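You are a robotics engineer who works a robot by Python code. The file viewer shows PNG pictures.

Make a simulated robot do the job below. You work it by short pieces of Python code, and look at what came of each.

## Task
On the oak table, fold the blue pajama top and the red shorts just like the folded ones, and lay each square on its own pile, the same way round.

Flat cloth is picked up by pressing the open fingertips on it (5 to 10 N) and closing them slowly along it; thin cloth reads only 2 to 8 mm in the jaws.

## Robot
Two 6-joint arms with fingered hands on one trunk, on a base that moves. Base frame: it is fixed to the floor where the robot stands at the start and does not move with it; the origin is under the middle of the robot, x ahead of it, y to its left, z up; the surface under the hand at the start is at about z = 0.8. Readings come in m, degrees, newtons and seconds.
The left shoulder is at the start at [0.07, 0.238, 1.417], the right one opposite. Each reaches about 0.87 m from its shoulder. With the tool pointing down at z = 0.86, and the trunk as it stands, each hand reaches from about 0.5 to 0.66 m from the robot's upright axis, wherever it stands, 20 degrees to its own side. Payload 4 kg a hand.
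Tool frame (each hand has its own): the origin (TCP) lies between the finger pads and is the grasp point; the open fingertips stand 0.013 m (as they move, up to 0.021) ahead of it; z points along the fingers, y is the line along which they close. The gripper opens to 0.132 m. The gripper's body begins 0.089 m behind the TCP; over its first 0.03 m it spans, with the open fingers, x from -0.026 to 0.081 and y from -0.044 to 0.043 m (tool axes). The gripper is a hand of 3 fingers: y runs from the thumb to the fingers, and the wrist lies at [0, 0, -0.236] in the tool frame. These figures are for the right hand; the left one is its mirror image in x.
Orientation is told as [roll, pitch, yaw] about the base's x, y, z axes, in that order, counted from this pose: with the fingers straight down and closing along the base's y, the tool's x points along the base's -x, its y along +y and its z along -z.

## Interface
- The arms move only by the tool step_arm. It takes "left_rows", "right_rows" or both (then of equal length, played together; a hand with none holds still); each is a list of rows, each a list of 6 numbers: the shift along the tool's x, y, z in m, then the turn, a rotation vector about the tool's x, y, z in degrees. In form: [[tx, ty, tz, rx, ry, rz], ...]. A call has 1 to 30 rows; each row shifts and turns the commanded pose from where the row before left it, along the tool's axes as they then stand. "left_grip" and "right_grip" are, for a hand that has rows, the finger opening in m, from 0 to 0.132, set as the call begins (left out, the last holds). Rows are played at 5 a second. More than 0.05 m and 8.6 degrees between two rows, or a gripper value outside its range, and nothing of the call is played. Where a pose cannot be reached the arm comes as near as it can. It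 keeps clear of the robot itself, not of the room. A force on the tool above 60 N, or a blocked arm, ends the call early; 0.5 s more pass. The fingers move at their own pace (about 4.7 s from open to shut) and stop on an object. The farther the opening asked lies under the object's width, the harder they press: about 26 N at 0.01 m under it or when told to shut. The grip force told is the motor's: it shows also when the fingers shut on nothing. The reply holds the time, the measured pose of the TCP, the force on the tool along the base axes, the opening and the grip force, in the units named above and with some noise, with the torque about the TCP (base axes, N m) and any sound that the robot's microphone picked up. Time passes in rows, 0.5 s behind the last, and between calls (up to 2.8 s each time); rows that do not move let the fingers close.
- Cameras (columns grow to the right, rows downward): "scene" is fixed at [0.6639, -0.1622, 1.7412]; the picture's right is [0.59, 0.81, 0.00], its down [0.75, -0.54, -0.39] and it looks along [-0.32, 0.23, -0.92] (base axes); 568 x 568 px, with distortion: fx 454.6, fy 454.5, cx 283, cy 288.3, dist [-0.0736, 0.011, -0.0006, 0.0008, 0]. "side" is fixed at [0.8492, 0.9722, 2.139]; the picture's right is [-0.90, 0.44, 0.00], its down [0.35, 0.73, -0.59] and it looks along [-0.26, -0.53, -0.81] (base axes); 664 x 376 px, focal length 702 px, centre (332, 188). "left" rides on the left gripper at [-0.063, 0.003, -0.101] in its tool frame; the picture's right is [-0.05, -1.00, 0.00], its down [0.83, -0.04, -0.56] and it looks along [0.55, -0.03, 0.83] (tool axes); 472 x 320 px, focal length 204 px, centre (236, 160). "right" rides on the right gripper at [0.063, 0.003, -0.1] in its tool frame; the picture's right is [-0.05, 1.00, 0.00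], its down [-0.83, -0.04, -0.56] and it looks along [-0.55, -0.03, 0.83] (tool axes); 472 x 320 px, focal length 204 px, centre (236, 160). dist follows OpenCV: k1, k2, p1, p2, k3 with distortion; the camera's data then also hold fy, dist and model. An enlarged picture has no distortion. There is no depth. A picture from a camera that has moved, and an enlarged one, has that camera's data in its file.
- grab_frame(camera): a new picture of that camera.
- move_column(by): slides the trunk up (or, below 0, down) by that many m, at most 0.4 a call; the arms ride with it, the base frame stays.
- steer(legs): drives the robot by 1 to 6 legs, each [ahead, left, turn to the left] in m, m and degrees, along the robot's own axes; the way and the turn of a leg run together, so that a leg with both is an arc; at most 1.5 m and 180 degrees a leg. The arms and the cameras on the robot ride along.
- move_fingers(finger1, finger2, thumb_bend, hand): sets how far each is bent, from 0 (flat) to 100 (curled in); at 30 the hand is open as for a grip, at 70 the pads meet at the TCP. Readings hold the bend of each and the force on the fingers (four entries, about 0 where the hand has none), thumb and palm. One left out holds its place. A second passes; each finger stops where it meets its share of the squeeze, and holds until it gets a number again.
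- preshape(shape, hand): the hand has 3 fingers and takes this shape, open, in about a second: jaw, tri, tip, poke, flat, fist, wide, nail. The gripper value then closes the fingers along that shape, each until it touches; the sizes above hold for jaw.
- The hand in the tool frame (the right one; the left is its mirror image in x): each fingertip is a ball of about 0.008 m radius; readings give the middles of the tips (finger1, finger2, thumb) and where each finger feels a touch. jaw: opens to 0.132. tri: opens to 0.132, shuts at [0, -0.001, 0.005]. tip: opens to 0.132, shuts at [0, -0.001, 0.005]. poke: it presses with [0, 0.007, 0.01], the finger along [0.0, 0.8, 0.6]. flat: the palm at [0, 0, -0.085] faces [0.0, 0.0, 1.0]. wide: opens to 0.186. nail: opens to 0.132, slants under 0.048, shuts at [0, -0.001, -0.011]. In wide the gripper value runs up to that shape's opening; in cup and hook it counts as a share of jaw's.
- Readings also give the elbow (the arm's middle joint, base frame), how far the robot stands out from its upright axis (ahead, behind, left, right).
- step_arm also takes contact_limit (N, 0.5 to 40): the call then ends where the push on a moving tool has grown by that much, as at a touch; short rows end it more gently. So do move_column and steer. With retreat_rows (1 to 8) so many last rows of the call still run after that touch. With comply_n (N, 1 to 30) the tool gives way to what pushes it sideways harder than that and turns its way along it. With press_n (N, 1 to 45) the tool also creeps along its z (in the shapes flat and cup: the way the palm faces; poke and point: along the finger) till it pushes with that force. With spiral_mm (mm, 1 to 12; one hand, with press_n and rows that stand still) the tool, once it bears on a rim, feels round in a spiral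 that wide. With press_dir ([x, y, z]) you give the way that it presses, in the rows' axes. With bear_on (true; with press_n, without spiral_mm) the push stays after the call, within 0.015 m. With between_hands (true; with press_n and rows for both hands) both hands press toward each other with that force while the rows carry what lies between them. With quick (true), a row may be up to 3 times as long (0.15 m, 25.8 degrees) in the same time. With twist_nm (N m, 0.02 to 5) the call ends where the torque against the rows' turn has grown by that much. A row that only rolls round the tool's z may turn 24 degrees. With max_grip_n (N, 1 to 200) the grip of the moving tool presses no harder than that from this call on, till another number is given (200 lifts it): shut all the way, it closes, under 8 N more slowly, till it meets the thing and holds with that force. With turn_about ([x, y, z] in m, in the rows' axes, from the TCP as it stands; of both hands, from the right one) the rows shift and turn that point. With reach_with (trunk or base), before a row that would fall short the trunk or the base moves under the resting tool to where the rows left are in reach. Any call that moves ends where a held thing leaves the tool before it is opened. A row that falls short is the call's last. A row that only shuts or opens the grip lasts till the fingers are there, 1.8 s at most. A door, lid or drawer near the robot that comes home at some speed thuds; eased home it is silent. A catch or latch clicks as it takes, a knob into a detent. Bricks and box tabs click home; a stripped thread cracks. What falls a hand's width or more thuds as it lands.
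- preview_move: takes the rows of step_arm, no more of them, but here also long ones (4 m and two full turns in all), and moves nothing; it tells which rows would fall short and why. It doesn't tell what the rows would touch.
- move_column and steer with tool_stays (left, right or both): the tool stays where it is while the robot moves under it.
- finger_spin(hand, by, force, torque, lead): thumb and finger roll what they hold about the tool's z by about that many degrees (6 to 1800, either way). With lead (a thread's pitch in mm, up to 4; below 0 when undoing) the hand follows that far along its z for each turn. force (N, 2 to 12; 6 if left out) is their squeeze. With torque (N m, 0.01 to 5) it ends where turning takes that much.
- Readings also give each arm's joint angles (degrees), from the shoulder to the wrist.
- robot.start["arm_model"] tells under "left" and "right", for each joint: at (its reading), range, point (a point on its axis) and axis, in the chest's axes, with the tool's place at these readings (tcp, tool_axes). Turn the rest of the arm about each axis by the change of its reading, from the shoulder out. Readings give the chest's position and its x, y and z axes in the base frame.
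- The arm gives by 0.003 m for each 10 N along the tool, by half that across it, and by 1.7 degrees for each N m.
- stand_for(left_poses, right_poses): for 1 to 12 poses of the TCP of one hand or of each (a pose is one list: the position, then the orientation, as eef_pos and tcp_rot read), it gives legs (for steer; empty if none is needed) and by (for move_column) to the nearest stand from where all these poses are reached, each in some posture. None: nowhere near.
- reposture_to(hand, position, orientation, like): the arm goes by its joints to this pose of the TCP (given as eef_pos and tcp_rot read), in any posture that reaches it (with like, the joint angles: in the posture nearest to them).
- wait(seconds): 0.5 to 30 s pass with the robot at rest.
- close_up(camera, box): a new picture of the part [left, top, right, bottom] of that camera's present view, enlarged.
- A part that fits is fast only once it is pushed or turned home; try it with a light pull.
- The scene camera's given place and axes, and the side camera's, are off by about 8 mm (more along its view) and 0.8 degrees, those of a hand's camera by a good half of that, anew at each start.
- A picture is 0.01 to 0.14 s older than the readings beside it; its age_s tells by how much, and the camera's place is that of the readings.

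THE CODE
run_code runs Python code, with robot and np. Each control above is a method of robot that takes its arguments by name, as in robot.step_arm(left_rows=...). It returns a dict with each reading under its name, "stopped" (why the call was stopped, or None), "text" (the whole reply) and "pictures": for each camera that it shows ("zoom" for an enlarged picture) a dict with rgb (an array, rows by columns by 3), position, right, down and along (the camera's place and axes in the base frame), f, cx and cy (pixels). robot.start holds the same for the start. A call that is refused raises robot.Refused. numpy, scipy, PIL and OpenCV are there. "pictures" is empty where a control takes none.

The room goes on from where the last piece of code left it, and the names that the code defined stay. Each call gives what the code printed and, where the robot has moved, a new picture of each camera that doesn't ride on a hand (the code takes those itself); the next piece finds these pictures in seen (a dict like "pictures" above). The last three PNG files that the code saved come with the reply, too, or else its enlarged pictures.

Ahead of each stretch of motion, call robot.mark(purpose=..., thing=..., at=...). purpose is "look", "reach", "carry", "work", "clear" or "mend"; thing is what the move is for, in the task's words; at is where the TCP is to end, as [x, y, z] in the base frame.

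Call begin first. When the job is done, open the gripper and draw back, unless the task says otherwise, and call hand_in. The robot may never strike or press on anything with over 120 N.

Request:
begin()

```text
The code runs in /workdir/runs/start0.
time_s: 0.0
left_eef_pos: [0.3701, 0.3335, 1.0258]
left_tcp_rot: [0.0, 0.2, 0.0]
left_force: [0.0, 0.0, 0.0]
left_wrist_torque: [0.0, 0.0, 0.0]
left_grip_width: 0.132
left_grip_force: 0.1
left_shape: jaw
left_bend: [30.0, 30.0, 30.0]
left_finger forces: [0.0, 0.0, 0.0, 0.0, 0.0, 0.0]
left_fingertips: [[-0.0125, 0.0751, 0.0046], [0.0119, 0.0741, 0.005], [-0.0007, -0.0751, 0.0045]]
left_joint angles: [-3.3, 34.9, 0.0, 124.8, 38.9, -114.9, 111.0]
left_elbow: [0.085, 0.421, 1.153]
right_eef_pos: [0.6121, -0.1024, 1.0381]
right_tcp_rot: [0.0, 0.1, 0.0]
right_force: [0.0, 0.0, 0.0]
right_wrist_torque: [0.0, 0.0, 0.0]
right_grip_width: 0.132
right_grip_force: 0.0
right_shape: jaw
right_bend: [30.0, 30.0, 30.0]
right_finger forces: [0.0, 0.0, 0.0, 0.1, 0.0, 0.1]
right_fingertips: [[0.0115, 0.0743, 0.0042], [-0.0115, 0.0743, 0.0045], [0.001, -0.0754, 0.0039]]
right_joint angles: [43.1, -15.9, 0.0, 63.1, -12.0, -106.9, -82.5]
right_elbow: [0.303, -0.15, 1.212]
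trunk travel left (down, up): [-0.862, 0.078]
robot x, y, heading: [-0.0017, 0.0005, 0.1]
stands out: [0.65, 0.24, 0.5, 0.3]
chest position: [0.0035, 0.0014, 1.4165]
chest axes: [[1.0, 0.0, -0.0025], [0.0, 1.0, -0.001], [0.0025, 0.001, 1.0]]
at 0 s; pictures: scene, side
```

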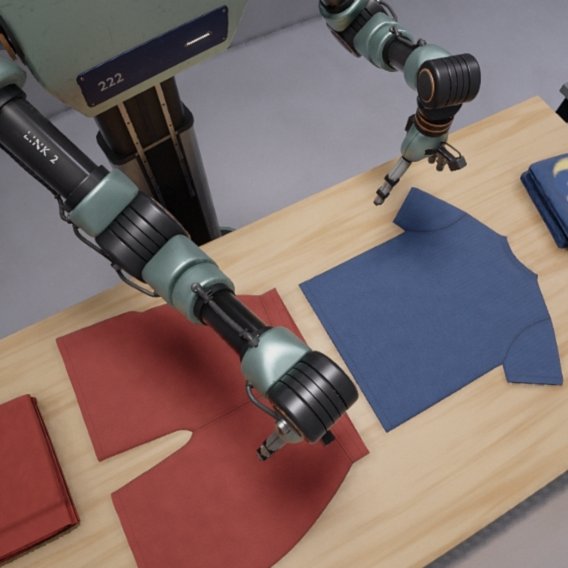

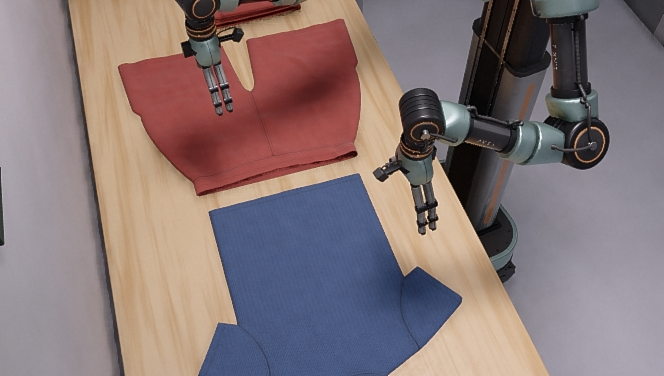

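```python
import numpy as np, cv2
from PIL import Image
print(robot.start.keys())
for k,v in robot.start['pictures'].items():
    print(k,{a:(b if a!='rgb' else b.shape) for a,b in v.items()})
print(robot.start['arm_model'])
P={}
for c in ['left','right']:
    r=robot.grab_frame(camera=c)
    print(r['text'])
    P[c]=r['pictures'][c]
    print({a:(b if a!='rgb' else b.shape) for a,b in P[c].items()})
    Image.fromarray(P[c]['rgb']).resize((944,640),Image.LANCZOS).save(c+'0.png')
```

```text
dict_keys(['stopped', 'text', 'time_s', 'left_eef_pos', 'left_tcp_rot', 'left_force', 'left_wrist_torque', 'left_grip_width', 'left_grip_force', 'left_shape', 'left_bend', 'left_finger forces', 'left_fingertips', 'left_joint angles', 'left_elbow', 'right_eef_pos', 'right_tcp_rot', 'right_force', 'right_wrist_torque', 'right_grip_width', 'right_grip_force', 'right_shape', 'right_bend', 'right_finger forces', 'right_fingertips', 'right_joint angles', 'right_elbow', 'trunk travel left (down, up)', 'robot x, y, heading', 'stands out', 'chest position', 'chest axes', 'pictures', 'arm_model'])
scene {'position': array([ 0.6639, -0.1622,  1.7412]), 'right': array([0.5873, 0.8094, 0.    ]), 'down': array([ 0.7451, -0.5406, -0.3906]), 'along': array([-0.3162,  0.2294, -0.9205]), 'f': 454.6, 'cx': 283.0, 'cy': 288.3, 'fy': 454.5, 'dist': array([-0.0736,  0.011 , -0.0006,  0.0008,  0.    ]), 'model': 'radial', 'age_s': 0.035, 'rgb': (568, 568, 3)}
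right {'position': array([ 0.5495, -0.0993,  1.1396]), 'right': array([5.380e-02, 9.985e-01, 2.000e-04]), 'down': array([ 0.8315, -0.0448,  0.5537]), 'along': array([ 0.5529, -0.0297, -0.8327]), 'f': 203.5, 'cx': 236.0, 'cy': 160.0, 'age_s': 0.03, 'rgb': (320, 472, 3)}
left {'position': array([0.433 , 0.3362, 1.1267]), 'right': array([ 0.0511, -0.9987, -0.0015]), 'down': array([-0.8287, -0.0431,  0.558 ]), 'along': array([-0.5574, -0.0273, -0.8298]), 'f': 203.5, 'cx': 236.0, 'cy': 160.0, 'age_s': 0.049, 'rgb': (320, 472, 3)}
side {'position': array([0.8492, 0.9722, 2.139 ]), 'right': array([-0.8992,  0.4376,  0.    ]), 'down': array([ 0.3529,  0.7251, -0.5914]), 'along': array([-0.2588, -0.5318, -0.8064]), 'f': 701.6, 'cx': 332.0, 'cy': 188.0, 'age_s': 0.028, 'rgb': (376, 664, 3)}
{'left': {'at': [-3.32, 34.85, 0.0, 124.76, 38.86, -114.88, 111.02], 'range': [[-66.0, 170.0], [-23.0, 147.0], [0.0, 0.0], [2.0, 144.0], [-164.0, 164.0], [-115.0, 115.0], [-172.0, 172.0]], 'point': [[0.0665, 0.1665, 0.0008], [0.0665, 0.2363, 0.0008], [0.0621, 0.2913, -0.0779], [0.0818, 0.4197, -0.2633], [0.1831, 0.4008, -0.2418], [0.3647, 0.3309, -0.1515], [0.3648, 0.331, -0.2065]], 'axis': [[0.0, -1.0, -0.001], [0.9985, 0.0001, -0.0554], [0.0, 0.0, 0.0], [-0.0317, -0.8201, -0.5714], [-0.8462, 0.3262, -0.4213], [-0.3583, -0.9336, -0.0031], [-0.0016, -0.0027, 1.0]], 'slides': [False, False, False, False, False, False, False], 'tcp': [0.365, 0.3315, -0.3878], 'tool_axes': [[-1.0, -0.0004, -0.0016], [-0.0004, 1.0, 0.0027], [0.0016, 0.0027, -1.0]]}, 'right': {'at': [43.1, -15.88, 0.0, 63.11, -12.03, -106.91, -82.52], 'range': [[-66.0, 170.0], [-23.0, 147.0], [0.0, 0.0], [2.0, 144.0], [-164.0, 164.0], [-115.0, 115.0], [-172.0, 172.0]], 'point': [[0.0665, -0.1693, 0.0004], [0.0665, -0.2391, 0.0004],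 [0.1299, -0.2127, -0.067], [0.2995, -0.1511, -0.2036], [0.4029, -0.1313, -0.2019], [0.6062, -0.1048, -0.1388], [0.6064, -0.1048, -0.1938]], 'axis': [[0.0, -1.0, -0.001], [-0.7285, 0.0007, -0.6851], [0.0, 0.0, 0.0], [0.1875, -0.9616, -0.2003], [0.9477, 0.1235, 0.2942], [0.1296, -0.9916, -0.0012], [0.0032, 0.0016, -1.0]], 'slides': [False, False, False, False, False, False, False], 'tcp': [0.607, -0.1045, -0.3751], 'tool_axes': [[-1.0, 0.0006, -0.0032], [0.0006, 1.0, 0.0016], [0.0032, 0.0016, -1.0]]}}
taken
{'position': array([0.433 , 0.3362, 1.1267]), 'right': array([ 0.0511, -0.9987, -0.0015]), 'down': array([-0.8287, -0.0431,  0.558 ]), 'along': array([-0.5574, -0.0273, -0.8298]), 'f': 203.5, 'cx': 236.0, 'cy': 160.0, 'age_s': 0.049, 'rgb': (320, 472, 3)}
taken
{'position': array([ 0.5495, -0.0993,  1.1396]), 'right': array([5.380e-02, 9.985e-01, 2.000e-04]), 'down': array([ 0.8315, -0.0448,  0.5537]), 'along': array([ 0.5529, -0.0297, -0.8327]), 'f': 203.5, 'cx': 236.0, 'cy': 160.0, 'age_s': 0.03, 'rgb': (320, 472, 3)}
at 0 s; pictures: left0.png, right0.png
```

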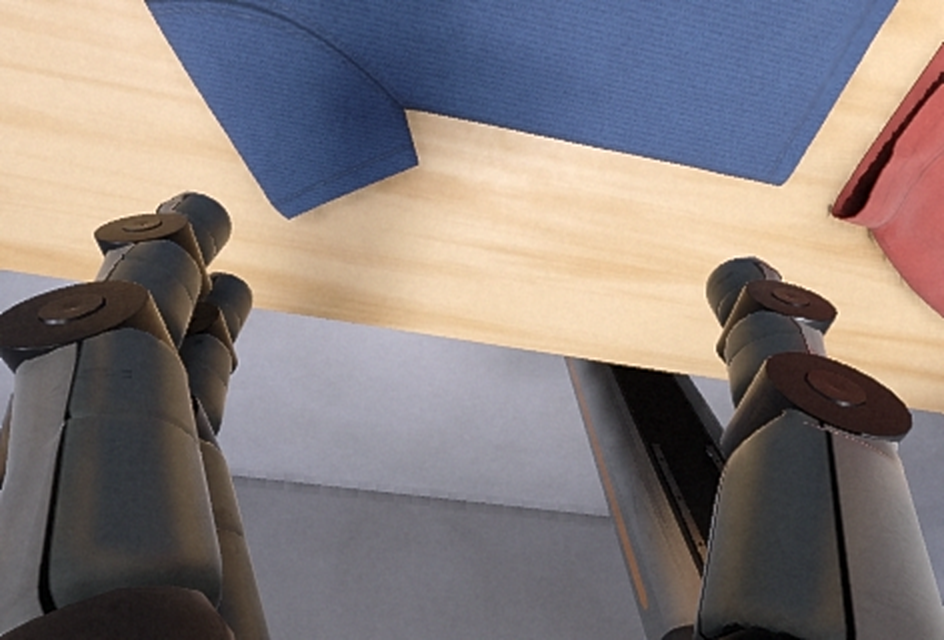

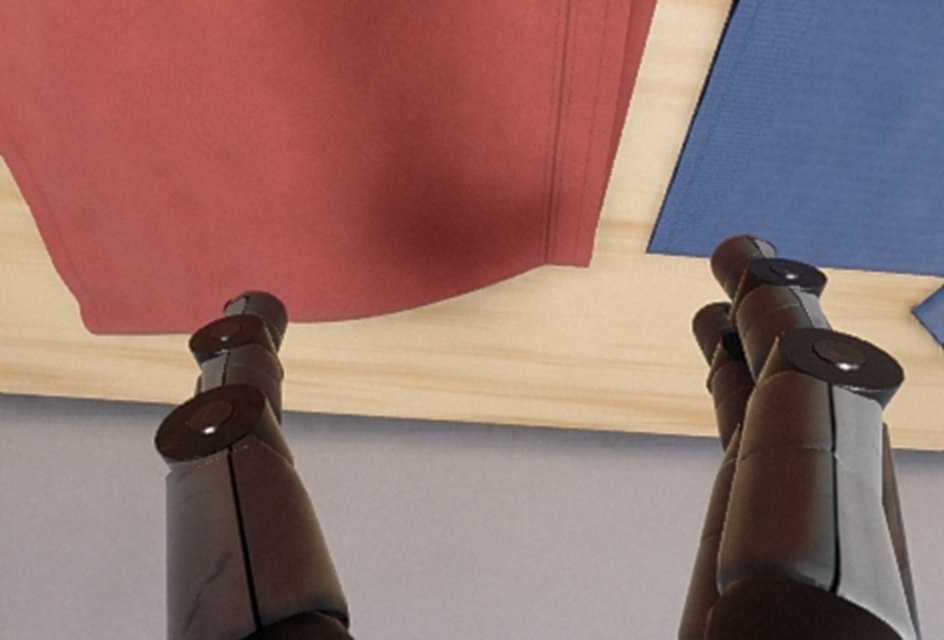

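```python
def proj(cam, X):
    X=np.asarray(X,float)
    d=X-cam['position']
    x=d@cam['right']; y=d@cam['down']; z=d@cam['along']
    x=x/z; y=y/z
    if 'dist' in cam and cam['dist'] is not None:
        k1,k2,p1,p2,k3=cam['dist']; r2=x*x+y*y
        rad=1+k1*r2+k2*r2**2+k3*r2**3
        x,y=x*rad+2*p1*x*y+p2*(r2+2*x*x), y*rad+p1*(r2+2*y*y)+2*p2*x*y
    u=cam['f']*x+cam['cx']; v=cam.get('fy',cam['f'])*y+cam['cy']
    return np.stack([np.where(z>0,u,-1e4),np.where(z>0,v,-1e4)],-1)
def ray(cam,u,v):
    x=(u-cam['cx'])/cam['f']; y=(v-cam['cy'])/cam.get('fy',cam['f'])
    if 'dist' in cam and cam['dist'] is not None:
        p=cv2.undistortPoints(np.array([[[x,y]]],float),np.eye(3),np.array(cam['dist'],float))
        x,y=p[0,0]
    d=cam['along']+x*cam['right']+y*cam['down']
    return d/np.linalg.norm(d)
def hit(cam,u,v,z=0.8):
    d=ray(cam,u,v); return cam['position']+d*(z-cam['position'][2])/d[2]
def ortho(cam,xr=(0.15,1.05),yr=(-1.1,1.1),z=0.8,s=600,grid=0.1):
    # picture: up = +x, left = +y
    W=int((yr[1]-yr[0])*s);H=int((xr[1]-xr[0])*s)
    ys=yr[1]-(np.arange(W)+.5)/s; xs=xr[1]-(np.arange(H)+.5)/s
    X=np.stack([np.repeat(xs[:,None],W,1),np.repeat(ys[None],H,0),np.full((H,W),z)],-1)
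    uv=proj(cam,X).astype(np.float32)
    im=cv2.remap(np.ascontiguousarray(cam['rgb']),uv[...,0],uv[...,1],cv2.INTER_CUBIC)
    if grid:
        ov=im.copy()
        for x in np.arange(np.ceil(xr[0]/grid)*grid,xr[1],grid):
            r=int((xr[1]-x)*s); cv2.line(ov,(0,r),(W,r),(255,255,255),1)
        for y in np.arange(np.ceil(yr[0]/grid)*grid,yr[1],grid):
            c=int((yr[1]-y)*s); cv2.line(ov,(c,0),(c,H),(255,255,255),1)
        im=cv2.addWeighted(im,.72,ov,.28,0)
        for x in np.arange(np.ceil(xr[0]/grid)*grid,xr[1],grid):
            r=int((xr[1]-x)*s); cv2.putText(im,'%.2f'%x,(2,r-2),0,.4,(0,255,0),1)
        for y in np.arange(np.ceil(yr[0]/grid)*grid,yr[1],grid):
            c=int((yr[1]-y)*s); cv2.putText(im,'%.2f'%y,(c+2,12),0,.4,(0,255,0),1)
    return im
def save(n,im): Image.fromarray(im).save(n)
S0=robot.start['pictures']
save('o.png',np.vstack([ortho(S0['scene']),ortho(S0['side'])]))
z1=robot.close_up(camera='scene',box=[468,130,568,270])['pictures']['zoom']
z2=robot.close_up(camera='scene',box=[0,380,150,568])['pictures']['zoom']
print({a:(b if a!='rgb' else b.shape) for a,b in z1.items()})
save('z1.png',z1['rgb']);save('z2.png',z2['rgb'])
```

```text
{'position': array([ 0.6639, -0.1622,  1.7412]), 'right': array([0.5873, 0.8094, 0.    ]), 'down': array([ 0.7451, -0.5406, -0.3906]), 'along': array([-0.3162,  0.2294, -0.9205]), 'f': 1773.2, 'cx': -633.6, 'cy': 639.8, 'age_s': 0.035, 'rgb': (568, 568, 3)}
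at 0 s; pictures: o.png, z1.png, z2.png
```

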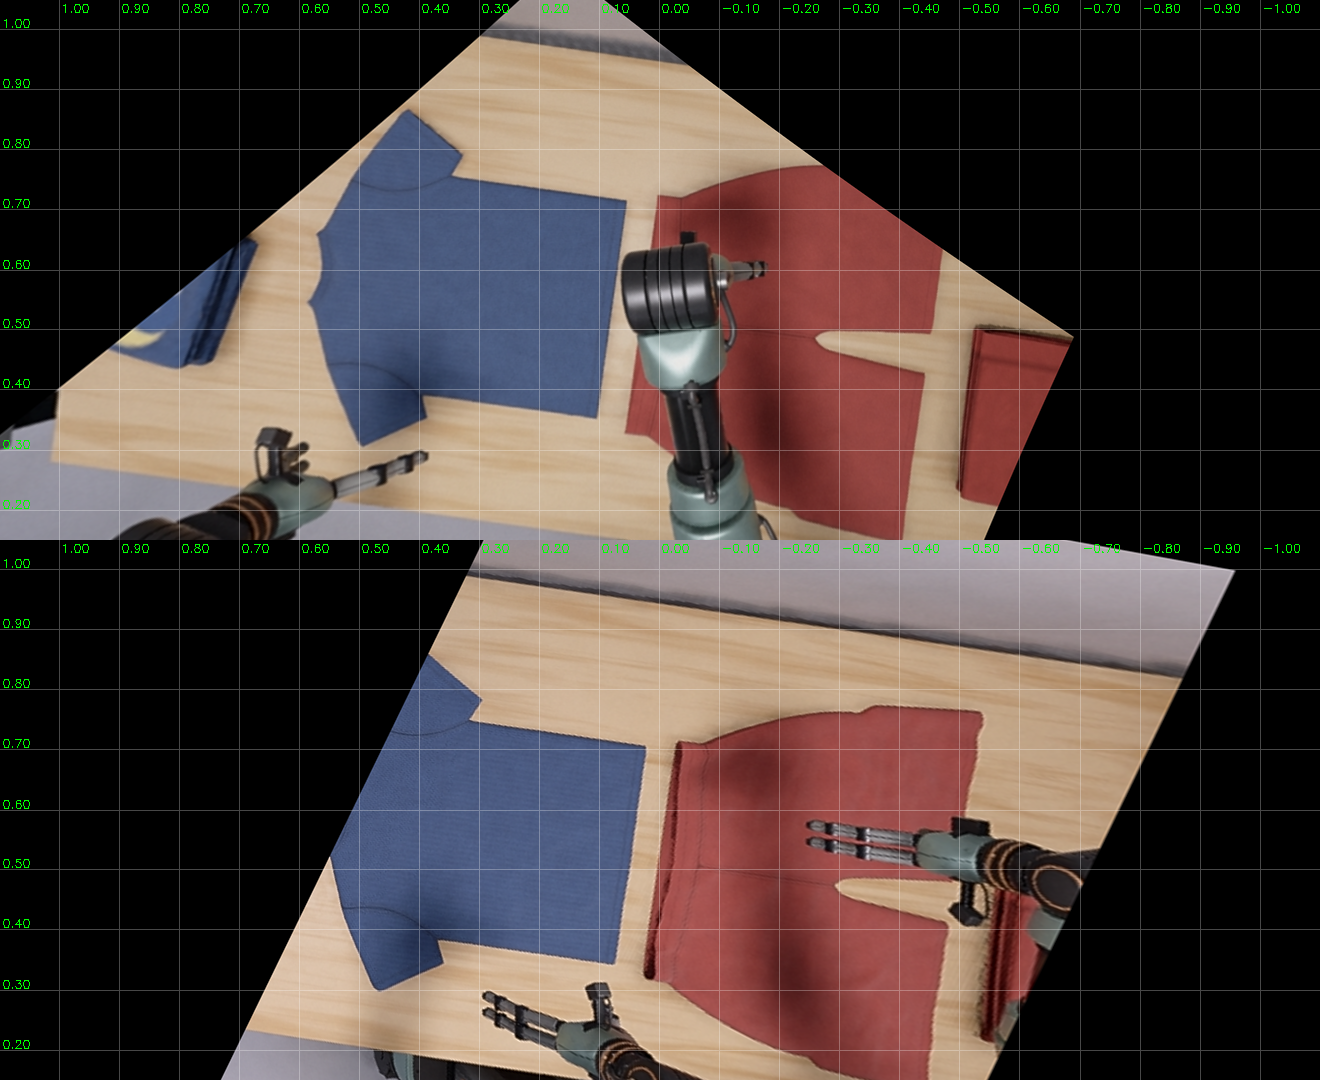

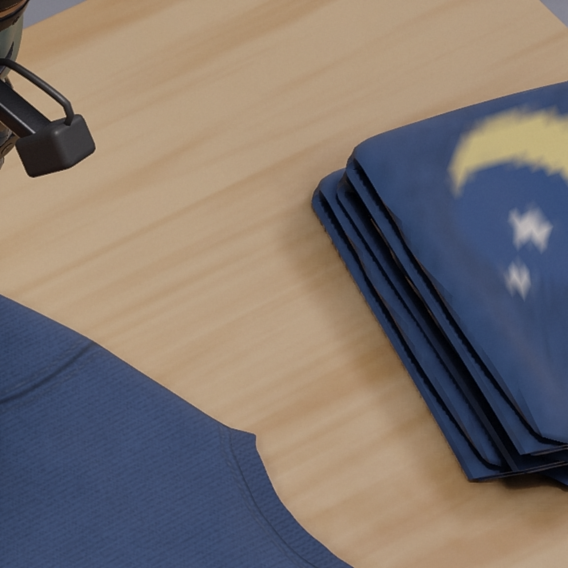

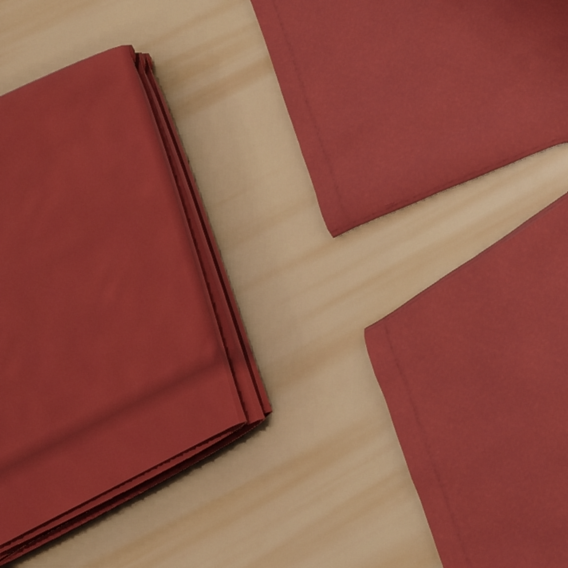

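```python
za=robot.close_up(camera='side',box=[190,0,350,70])['pictures']['zoom']
zb=robot.close_up(camera='side',box=[170,100,400,230])['pictures']['zoom']
zc=robot.close_up(camera='scene',box=[0,470,98,568])['pictures']['zoom']
save('z1.png',za['rgb']);save('z2.png',zb['rgb']);save('z3.png',zc['rgb'])
```

```text
at 0 s; pictures: z1.png, z2.png, z3.png
```

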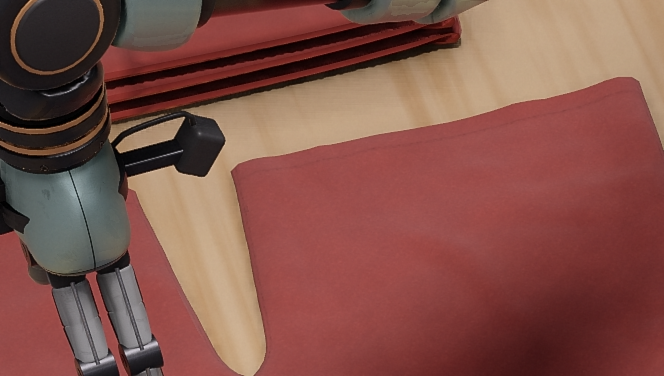

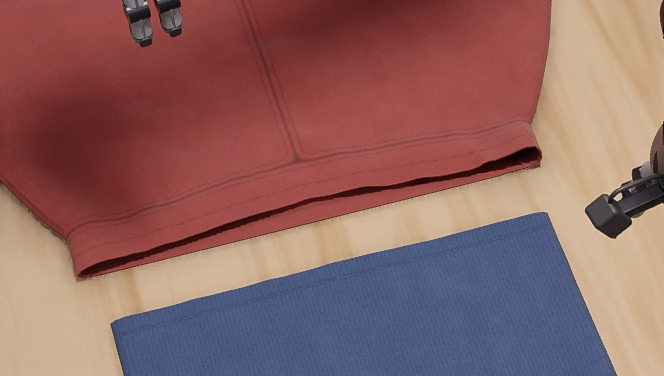

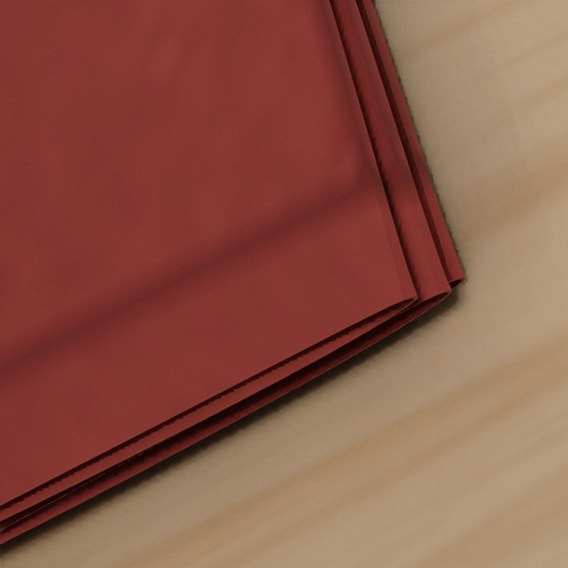

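```python
save('z1.png',cv2.resize(S0['scene']['rgb'],None,fx=2,fy=2,interpolation=cv2.INTER_CUBIC))
save('z2.png',cv2.resize(S0['side']['rgb'],None,fx=2,fy=2,interpolation=cv2.INTER_CUBIC))
save('z3.png',np.vstack([ortho(P['left'],xr=(0.1,1.0),yr=(-0.6,0.8)),ortho(P['right'],xr=(0.1,1.0),yr=(-0.6,0.8))]))
```

```text
at 0 s; pictures: z1.png, z2.png, z3.png
```

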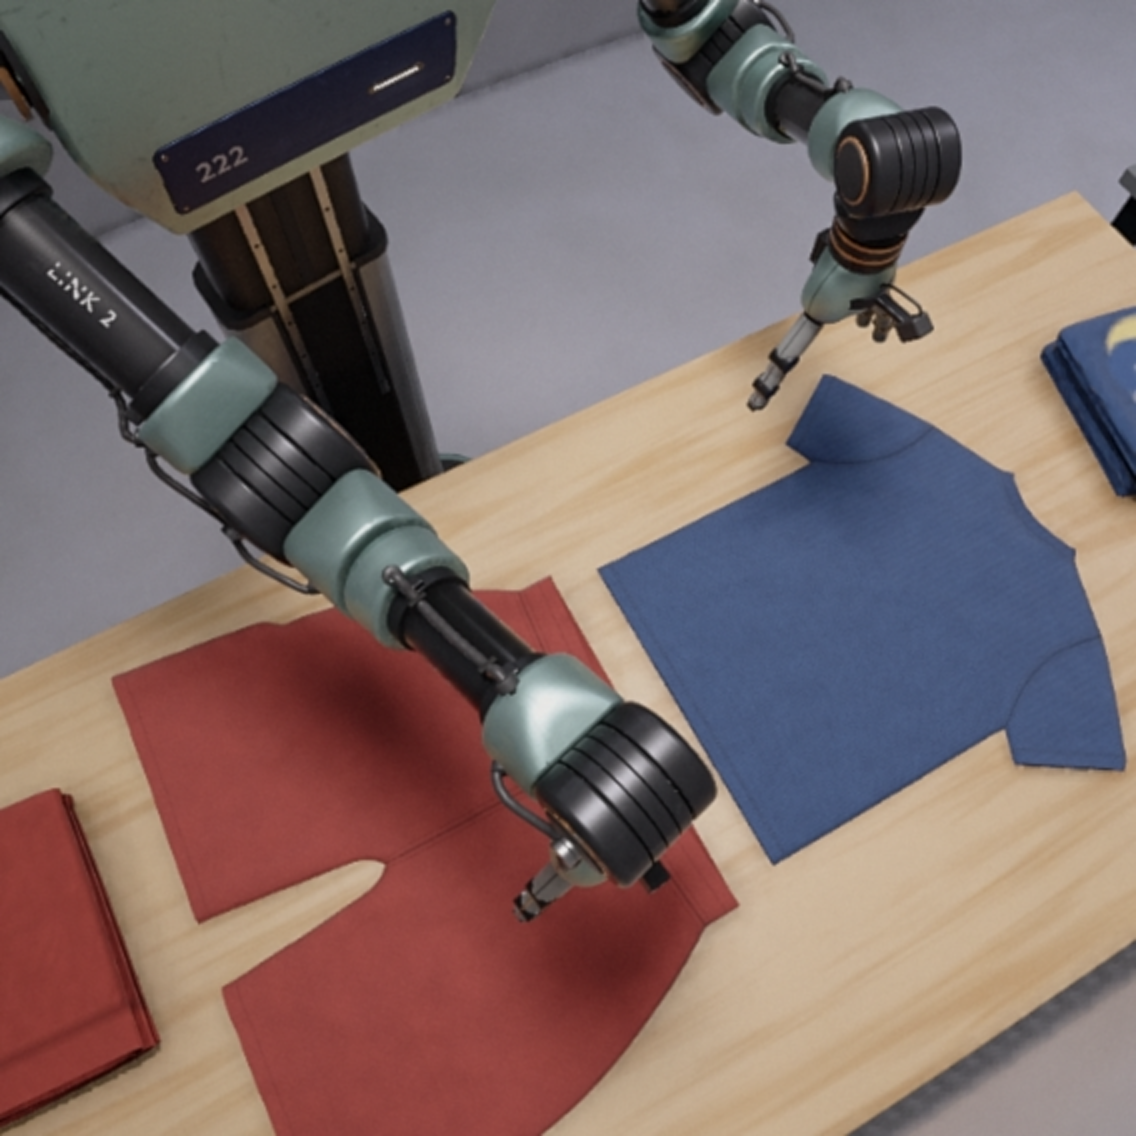

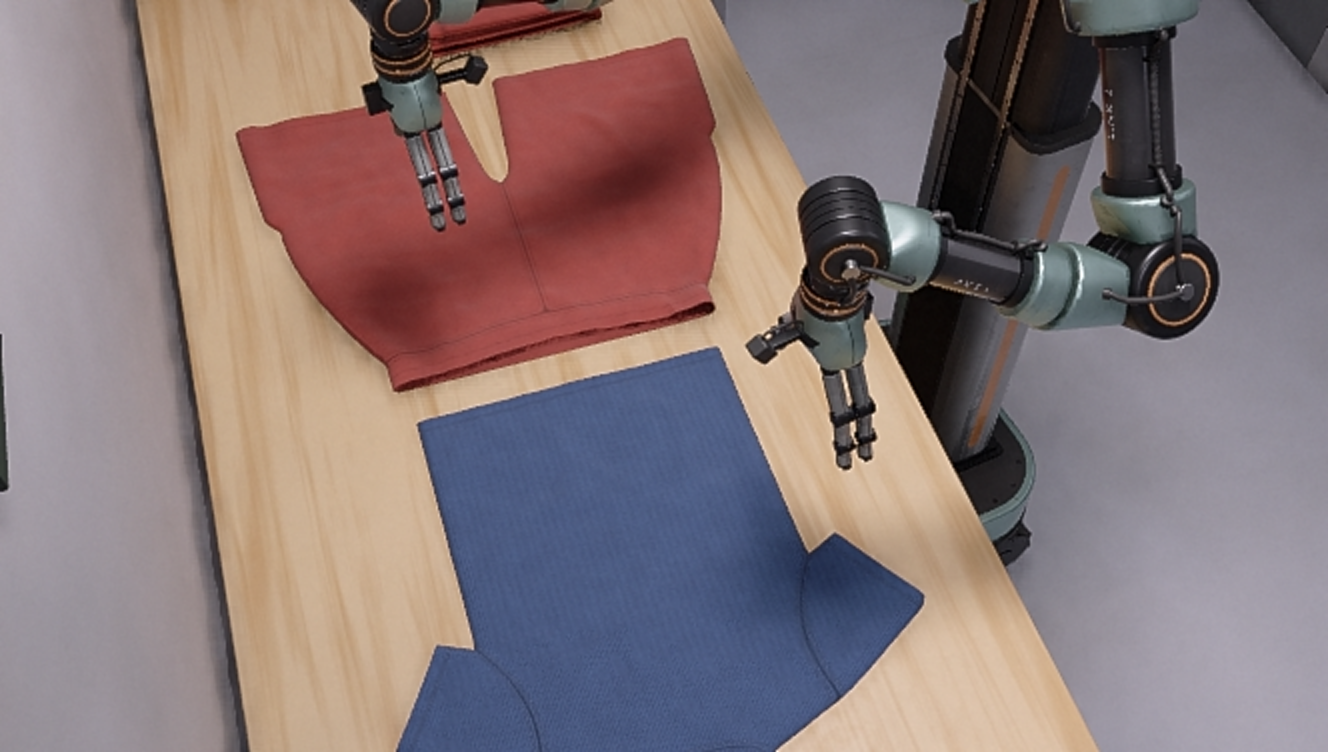

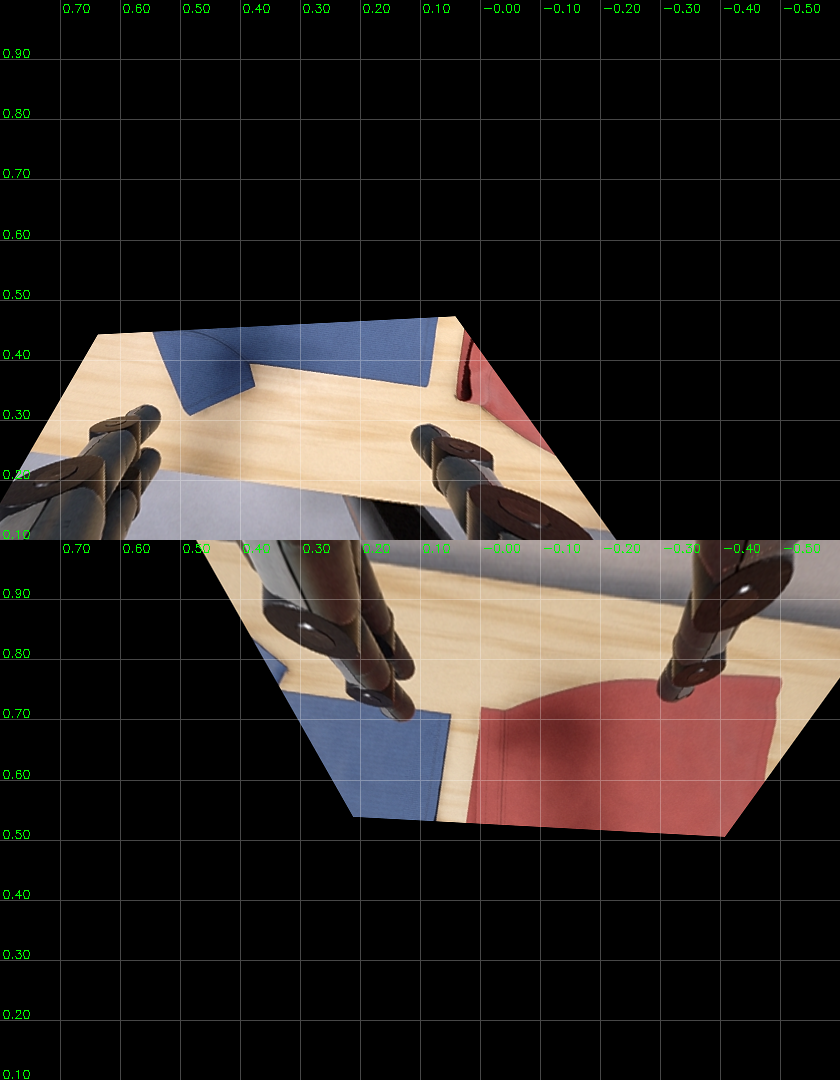

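```python
from scipy.optimize import least_squares
from scipy.spatial.transform import Rotation as Rot
obs={'A':{'scene':(598,570),'side':(718,347),'left':(783,185)},
'B':{'scene':(777,864),'side':(418,424),'right':(647,252)},
'C':{'scene':(809,463),'side':(808,552),'left':(405,109)},
'D':{'scene':(786,444),'side':(835,533),'left':(418,164)},
'E':{'scene':(826,375),'side':(924,598),'left':(288,219)},
'F':{'scene':(1005,729),'side':(473,649)},
'G':{'scene':(1014,765),'side':(438,645),'right':(911,313)},
'H':{'scene':(739,906),'side':(395,389),'right':(589,266)},
'I':{'scene':(112,678),'side':(686,38)},
'J':{'scene':(199,922),'side':(494,79)},
'K':{'scene':(385,866),'side':(502,183)},
'L':{'side':(236,132),'right':(90,333)},
'M':{'scene':(551,577),'side':(713,308),'left':(832,213)}}
cams0={'scene':S0['scene'],'side':S0['side'],'left':P['left'],'right':P['right']}
def adj(cam,p):
    c=dict(cam); R=Rot.from_rotvec(p[3:6]).as_matrix()
    c['position']=cam['position']+p[:3]
    for k in('right','down','along'): c[k]=R@cam[k]
    return c
R0=np.diag([-1.,1,-1])
def Rof(rpy): return Rot.from_euler('xyz',rpy,degrees=True).as_matrix()@R0
st=robot.start
def tips(r,h): return np.array(r[h+'_eef_pos'])+np.array(r[h+'_fingertips'])@Rof(r[h+'_tcp_rot']).T
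tl,tr=tips(st,'left'),tips(st,'right')
print(tl,tr)
for c in cams0: print(c,2*proj(cams0[c],np.vstack([tl,tr])).round(1).tolist().__len__(),(2*proj(cams0[c],np.vstack([tl,tr]))).round().tolist())
known=[('side',tl[0],(844,461)),('side',tl[1],(865,453)),('scene',tl[2],(757,402)),('side',tr[1],(438,223)),('side',tr[0],(459,217)),('scene',tr[2],(523,912))]
names=list(obs); cn=list(cams0)
def res(p):
    cs={c:adj(cams0[c],p[6*i:6*i+6]) for i,c in enumerate(cn)}
    z=p[24]; X=p[25:].reshape(-1,3); r=[]
    for i,c in enumerate(cn):
        k=1 if i<2 else .6
        r+=list(p[6*i:6*i+3]/(.006*k))+list(p[6*i+3:6*i+6]/np.radians(.6*k))
    for n,x in zip(names,X):
        r.append((x[2]-z-(0.006 if n in 'HM' else 0))/(.004 if n in 'HM' else .002))
        for c,uv in obs[n].items(): r+=list((proj(cs[c],x)-np.array(uv)/2)/.7)
    for c,x,uv in known: r+=list((proj(cs[c],x)-np.array(uv)/2)/1.2)
    return np.array(r)
p0=np.r_[np.zeros(24),.8,np.concatenate([hit(cams0[list(obs[n])[0]],*(np.array(list(obs[n].values())[0])/2)) for n in names])]
s=least_squares(res,p0); p=s.x
print('z',p[24],'cost',s.cost,len(s.fun))
for i,c in enumerate(cn): print(c,p[6*i:6*i+3].round(4),np.degrees(p[6*i+3:6*i+6]).round(2))
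for n,x in zip(names,p[25:].reshape(-1,3)): print(n,x.round(4))
CAL={c:p[6*i:6*i+6].copy() for i,c in enumerate(cn)}
ZT=p[24]
```

```text
[[0.38258387 0.4086     1.02115639]
 [0.35818262 0.4076     1.02084157]
 [0.37078429 0.2584     1.02129758]] [[ 0.60059269 -0.0281      1.03392008]
 [ 0.62359213 -0.0281      1.03357994]
 [ 0.61109319 -0.1778      1.03420175]]
scene 12 [[868.0, 336.0], [850.0, 320.0], [745.0, 402.0], [658.0, 778.0], [676.0, 803.0], [507.0, 909.0]]
side 12 [[848.0, 469.0], [869.0, 459.0], [782.0, 351.0], [462.0, 226.0], [442.0, 233.0], [405.0, 139.0]]
left 12 [[205.0, 248.0], [233.0, 320.0], [717.0, 307.0], [-20000.0, -20000.0], [-20000.0, -20000.0], [-20000.0, -20000.0]]
right 12 [[-20000.0, -20000.0], [-20000.0, -20000.0], [-20000.0, -20000.0], [735.0, 251.0], [712.0, 319.0], [226.0, 308.0]]
z 0.8066748188301445 cost 17.26850974530126 117
scene [-0.0047 -0.0059 -0.0011] [-0.19  0.3  -0.11]
side [-0.0037 -0.0033  0.0007] [ 0.55 -0.05  0.2 ]
left [-0.0055  0.0014  0.0003] [ 0.02  0.33 -0.32]
right [-0.0008 -0.0017  0.0022] [-0.17  0.03  0.09]
A [0.3483 0.0951 0.8077]
B [0.7075 0.0469 0.8063]
C [0.3864 0.3832 0.8059]
D [0.3497 0.3758 0.8067]
E [0.3026 0.4834 0.8061]
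F [0.7505 0.3332 0.8066]
G [0.7828 0.313  0.807 ]
H [ 0.7153 -0.0071  0.8122]
I [ 0.14   -0.4082  0.8076]
J [ 0.4187 -0.4465  0.8074]
K [ 0.4799 -0.2663  0.8051]
L [ 0.7666 -0.5003  0.8072]
M [0.3283 0.047  0.8119]
at 0 s; pictures: none, as the robot has not moved
```

```python
def fx(name,cam): return adj(cam,CAL[name])
sc=fx('scene',S0['scene']); sd=fx('side',S0['side'])
# table edges
e=[hit(sc,u/2,v/2,.804) for u,v in [(0,679),(400,491),(1075,191)]]
e2=[hit(sd,u/2,v/2,.804) for u,v in [(712,0),(1098,752)]]
print(np.round(e,3),np.round(e2,3))
d=e[2]-e[0]; print('edge angle',np.degrees(np.arctan2(-d[0],d[1])))
f=[hit(sd,u/2,v/2,.804) for u,v in [(138,0),(249,752)]];print(np.round(f,3))
print('end',hit(sc,1136/2,257/2,.804))
a=ortho(sc,xr=(0.05,1.05),yr=(-.9,1.1),z=.806,s=700);b=ortho(sd,xr=(0.05,1.05),yr=(-.9,1.1),z=.806,s=700)
save('o.png',np.vstack([a,b]))
```

```text
[[ 0.063 -0.514  0.804]
 [ 0.13  -0.03   0.804]
 [ 0.279  0.997  0.804]] [[ 0.068 -0.471  0.804]
 [ 0.237  0.7    0.804]]
edge angle -8.12238603807617
[[ 0.82  -0.83   0.804]
 [ 0.989  0.339  0.804]]
end [0.40935272 0.97212214 0.804     ]
at 0 s; pictures: o.png
```

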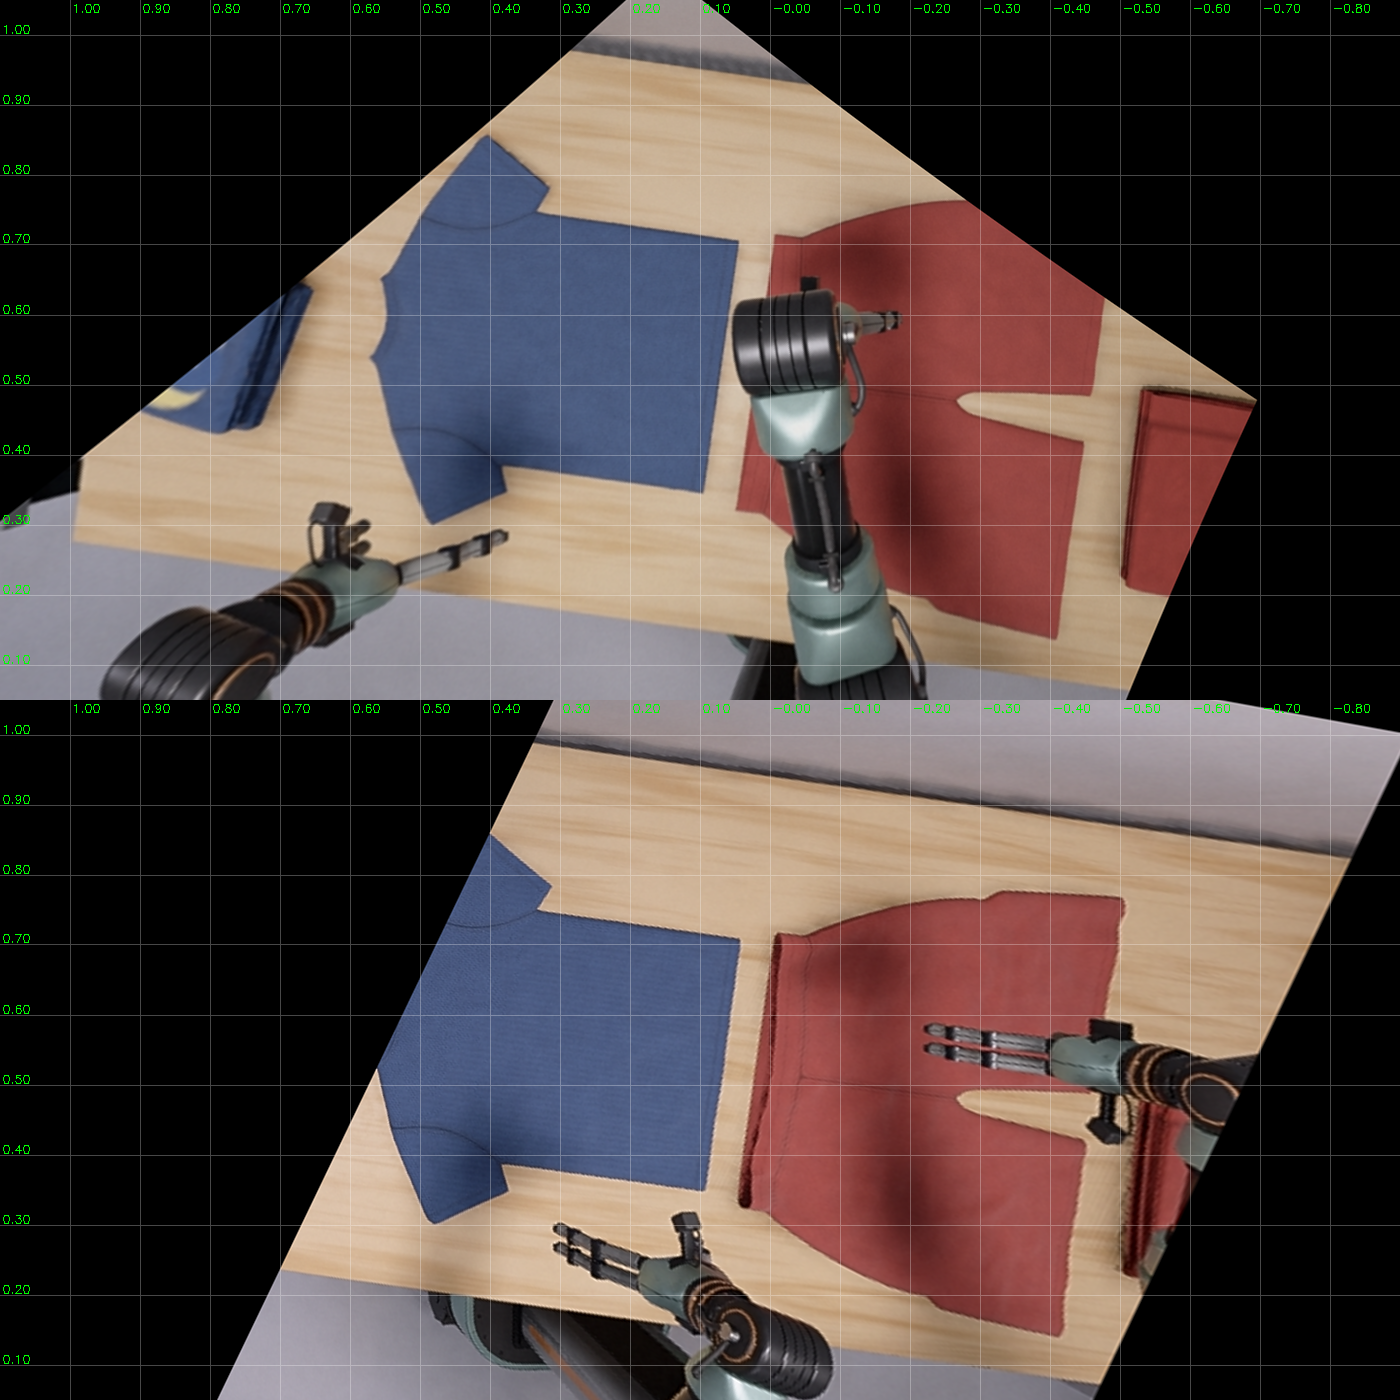

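```python
AM=robot.start['arm_model']
def fk(h,q):
    m=AM[h]; R=np.eye(3); t=np.zeros(3); pts=[]
    for i in range(7):
        p_=np.array(m['point'][i]); pts.append(R@p_+t)
        if i==2: continue
        a=np.array(m['axis'][i]); a=a/np.linalg.norm(a)
        Ri=Rot.from_rotvec(a*np.radians(q[i]-m['at'][i])).as_matrix()
        t=R@(p_-Ri@p_)+t; R=R@Ri
    return R@np.array(m['tcp'])+t, R@np.array(m['tool_axes']).T, pts
for h in('left','right'):
    p_,R_,pts=fk(h,AM[h]['at']); print(p_,np.round(pts,3).tolist())
    print('upper',np.linalg.norm(pts[3]-pts[1]),'fore',np.linalg.norm(pts[5]-pts[3]))
IDX=[0,1,3,4,5,6]
def ik(h,pos,R,chest,q0):
    # chest=(x,y,z,yaw)
    Rc=Rot.from_euler('z',chest[3],degrees=True).as_matrix()
    pl=Rc.T@(np.array(pos)-np.array(chest[:3])); Rl=Rc.T@R
    rg=np.array(AM[h]['range'])[IDX]
    def f(x):
        q=np.zeros(7);q[IDX]=x
        p_,R_,_=fk(h,q)
        return np.r_[(p_-pl)*100,Rot.from_matrix(R_@Rl.T).as_rotvec()*20]
    x0=np.clip(np.array(q0)[IDX],rg[:,0]+1e-3,rg[:,1]-1e-3)
    s=least_squares(f,x0,bounds=(rg[:,0],rg[:,1]),max_nfev=60,x_scale=10)
    q=np.zeros(7);q[IDX]=s.x
    return q,np.linalg.norm(s.fun[:3])/100,np.degrees(np.linalg.norm(s.fun[3:])/20)
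TH=-8.15
RT=Rot.from_euler('z',TH,degrees=True).as_matrix()
def T(u,v,z): return RT@np.array([u,v,z],float)
def Ti(p_): return RT.T@np.array(p_,float)
for n,x in zip(names,p[25:].reshape(-1,3)): print(n,Ti(x).round(3))
print('edge',[Ti(x).round(3) for x in e+e2+f])
def orthoT(cam,ur=(0.05,1.0),vr=(-1.0,1.1),z=0.806,s=600,grid=0.1):
    c=dict(cam)
    for k in('position','right','down','along'): c[k]=RT.T@cam[k]
    return ortho(c,ur,vr,z,s,grid)
save('o.png',np.vstack([orthoT(sc,vr=(-.85,1.1),s=700),orthoT(sd,vr=(-.85,1.1),s=700)]))
```

```text
[ 0.365   0.3315 -0.3878] [[0.066, 0.166, 0.001], [0.066, 0.236, 0.001], [0.062, 0.291, -0.078], [0.082, 0.42, -0.263], [0.183, 0.401, -0.242], [0.365, 0.331, -0.152], [0.365, 0.331, -0.206]]
upper 0.3218982137260162 fore 0.31688655698845924
[ 0.607  -0.1045 -0.3751] [[0.066, -0.169, 0.0], [0.066, -0.239, 0.0], [0.13, -0.213, -0.067], [0.3, -0.151, -0.204], [0.403, -0.131, -0.202], [0.606, -0.105, -0.139], [0.606, -0.105, -0.194]]
upper 0.3219456475866695 fore 0.3168716143803354
A [0.331 0.144 0.808]
B [0.694 0.147 0.806]
C [0.328 0.434 0.806]
D [0.293 0.422 0.807]
E [0.231 0.521 0.806]
F [0.696 0.436 0.807]
G [0.73  0.421 0.807]
H [0.709 0.094 0.812]
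I [ 0.196 -0.384  0.808]
J [ 0.478 -0.383  0.807]
K [ 0.513 -0.196  0.805]
L [ 0.83  -0.387  0.807]
M [0.318 0.093 0.812]
edge [array([ 0.135, -0.5  ,  0.804]), array([ 0.133, -0.011,  0.804]), array([0.134, 1.026, 0.804]), array([ 0.135, -0.457,  0.804]), array([0.135, 0.727, 0.804]), array([ 0.929, -0.705,  0.804]), array([0.931, 0.476, 0.804])]
at 0 s; pictures: o.png
```

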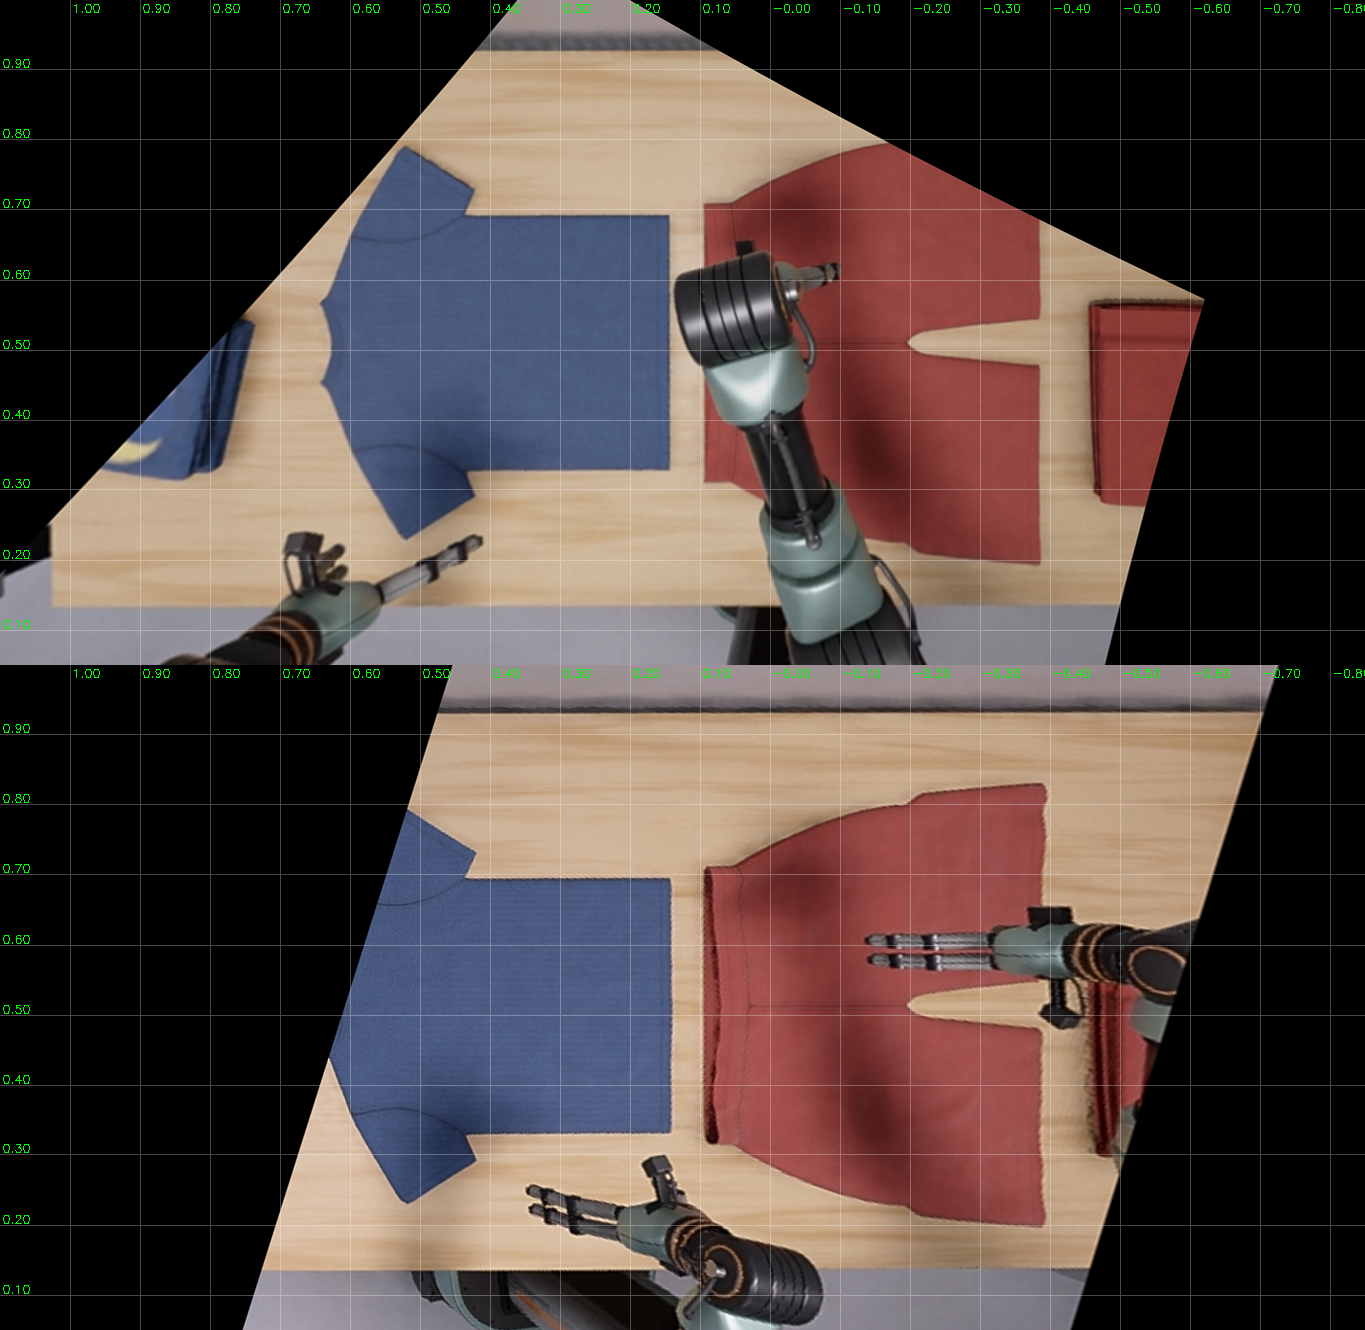

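```python
zs=robot.close_up(camera='scene',box=[80,70,260,250])['pictures']['zoom']
zd=robot.close_up(camera='side',box=[330,0,664,300])['pictures']['zoom']
save('z1.png',cv2.resize(zs['rgb'],None,fx=1.5,fy=1.5,interpolation=cv2.INTER_CUBIC));save('z2.png',cv2.resize(zd['rgb'],None,fx=2,fy=2,interpolation=cv2.INTER_CUBIC))
zd2=robot.close_up(camera='side',box=[420,0,620,113])['pictures']['zoom']
save('z3.png',cv2.resize(zd2['rgb'],None,fx=1.5,fy=1.5,interpolation=cv2.INTER_CUBIC))
```

```text
at 0 s; pictures: z1.png, z2.png, z3.png
```

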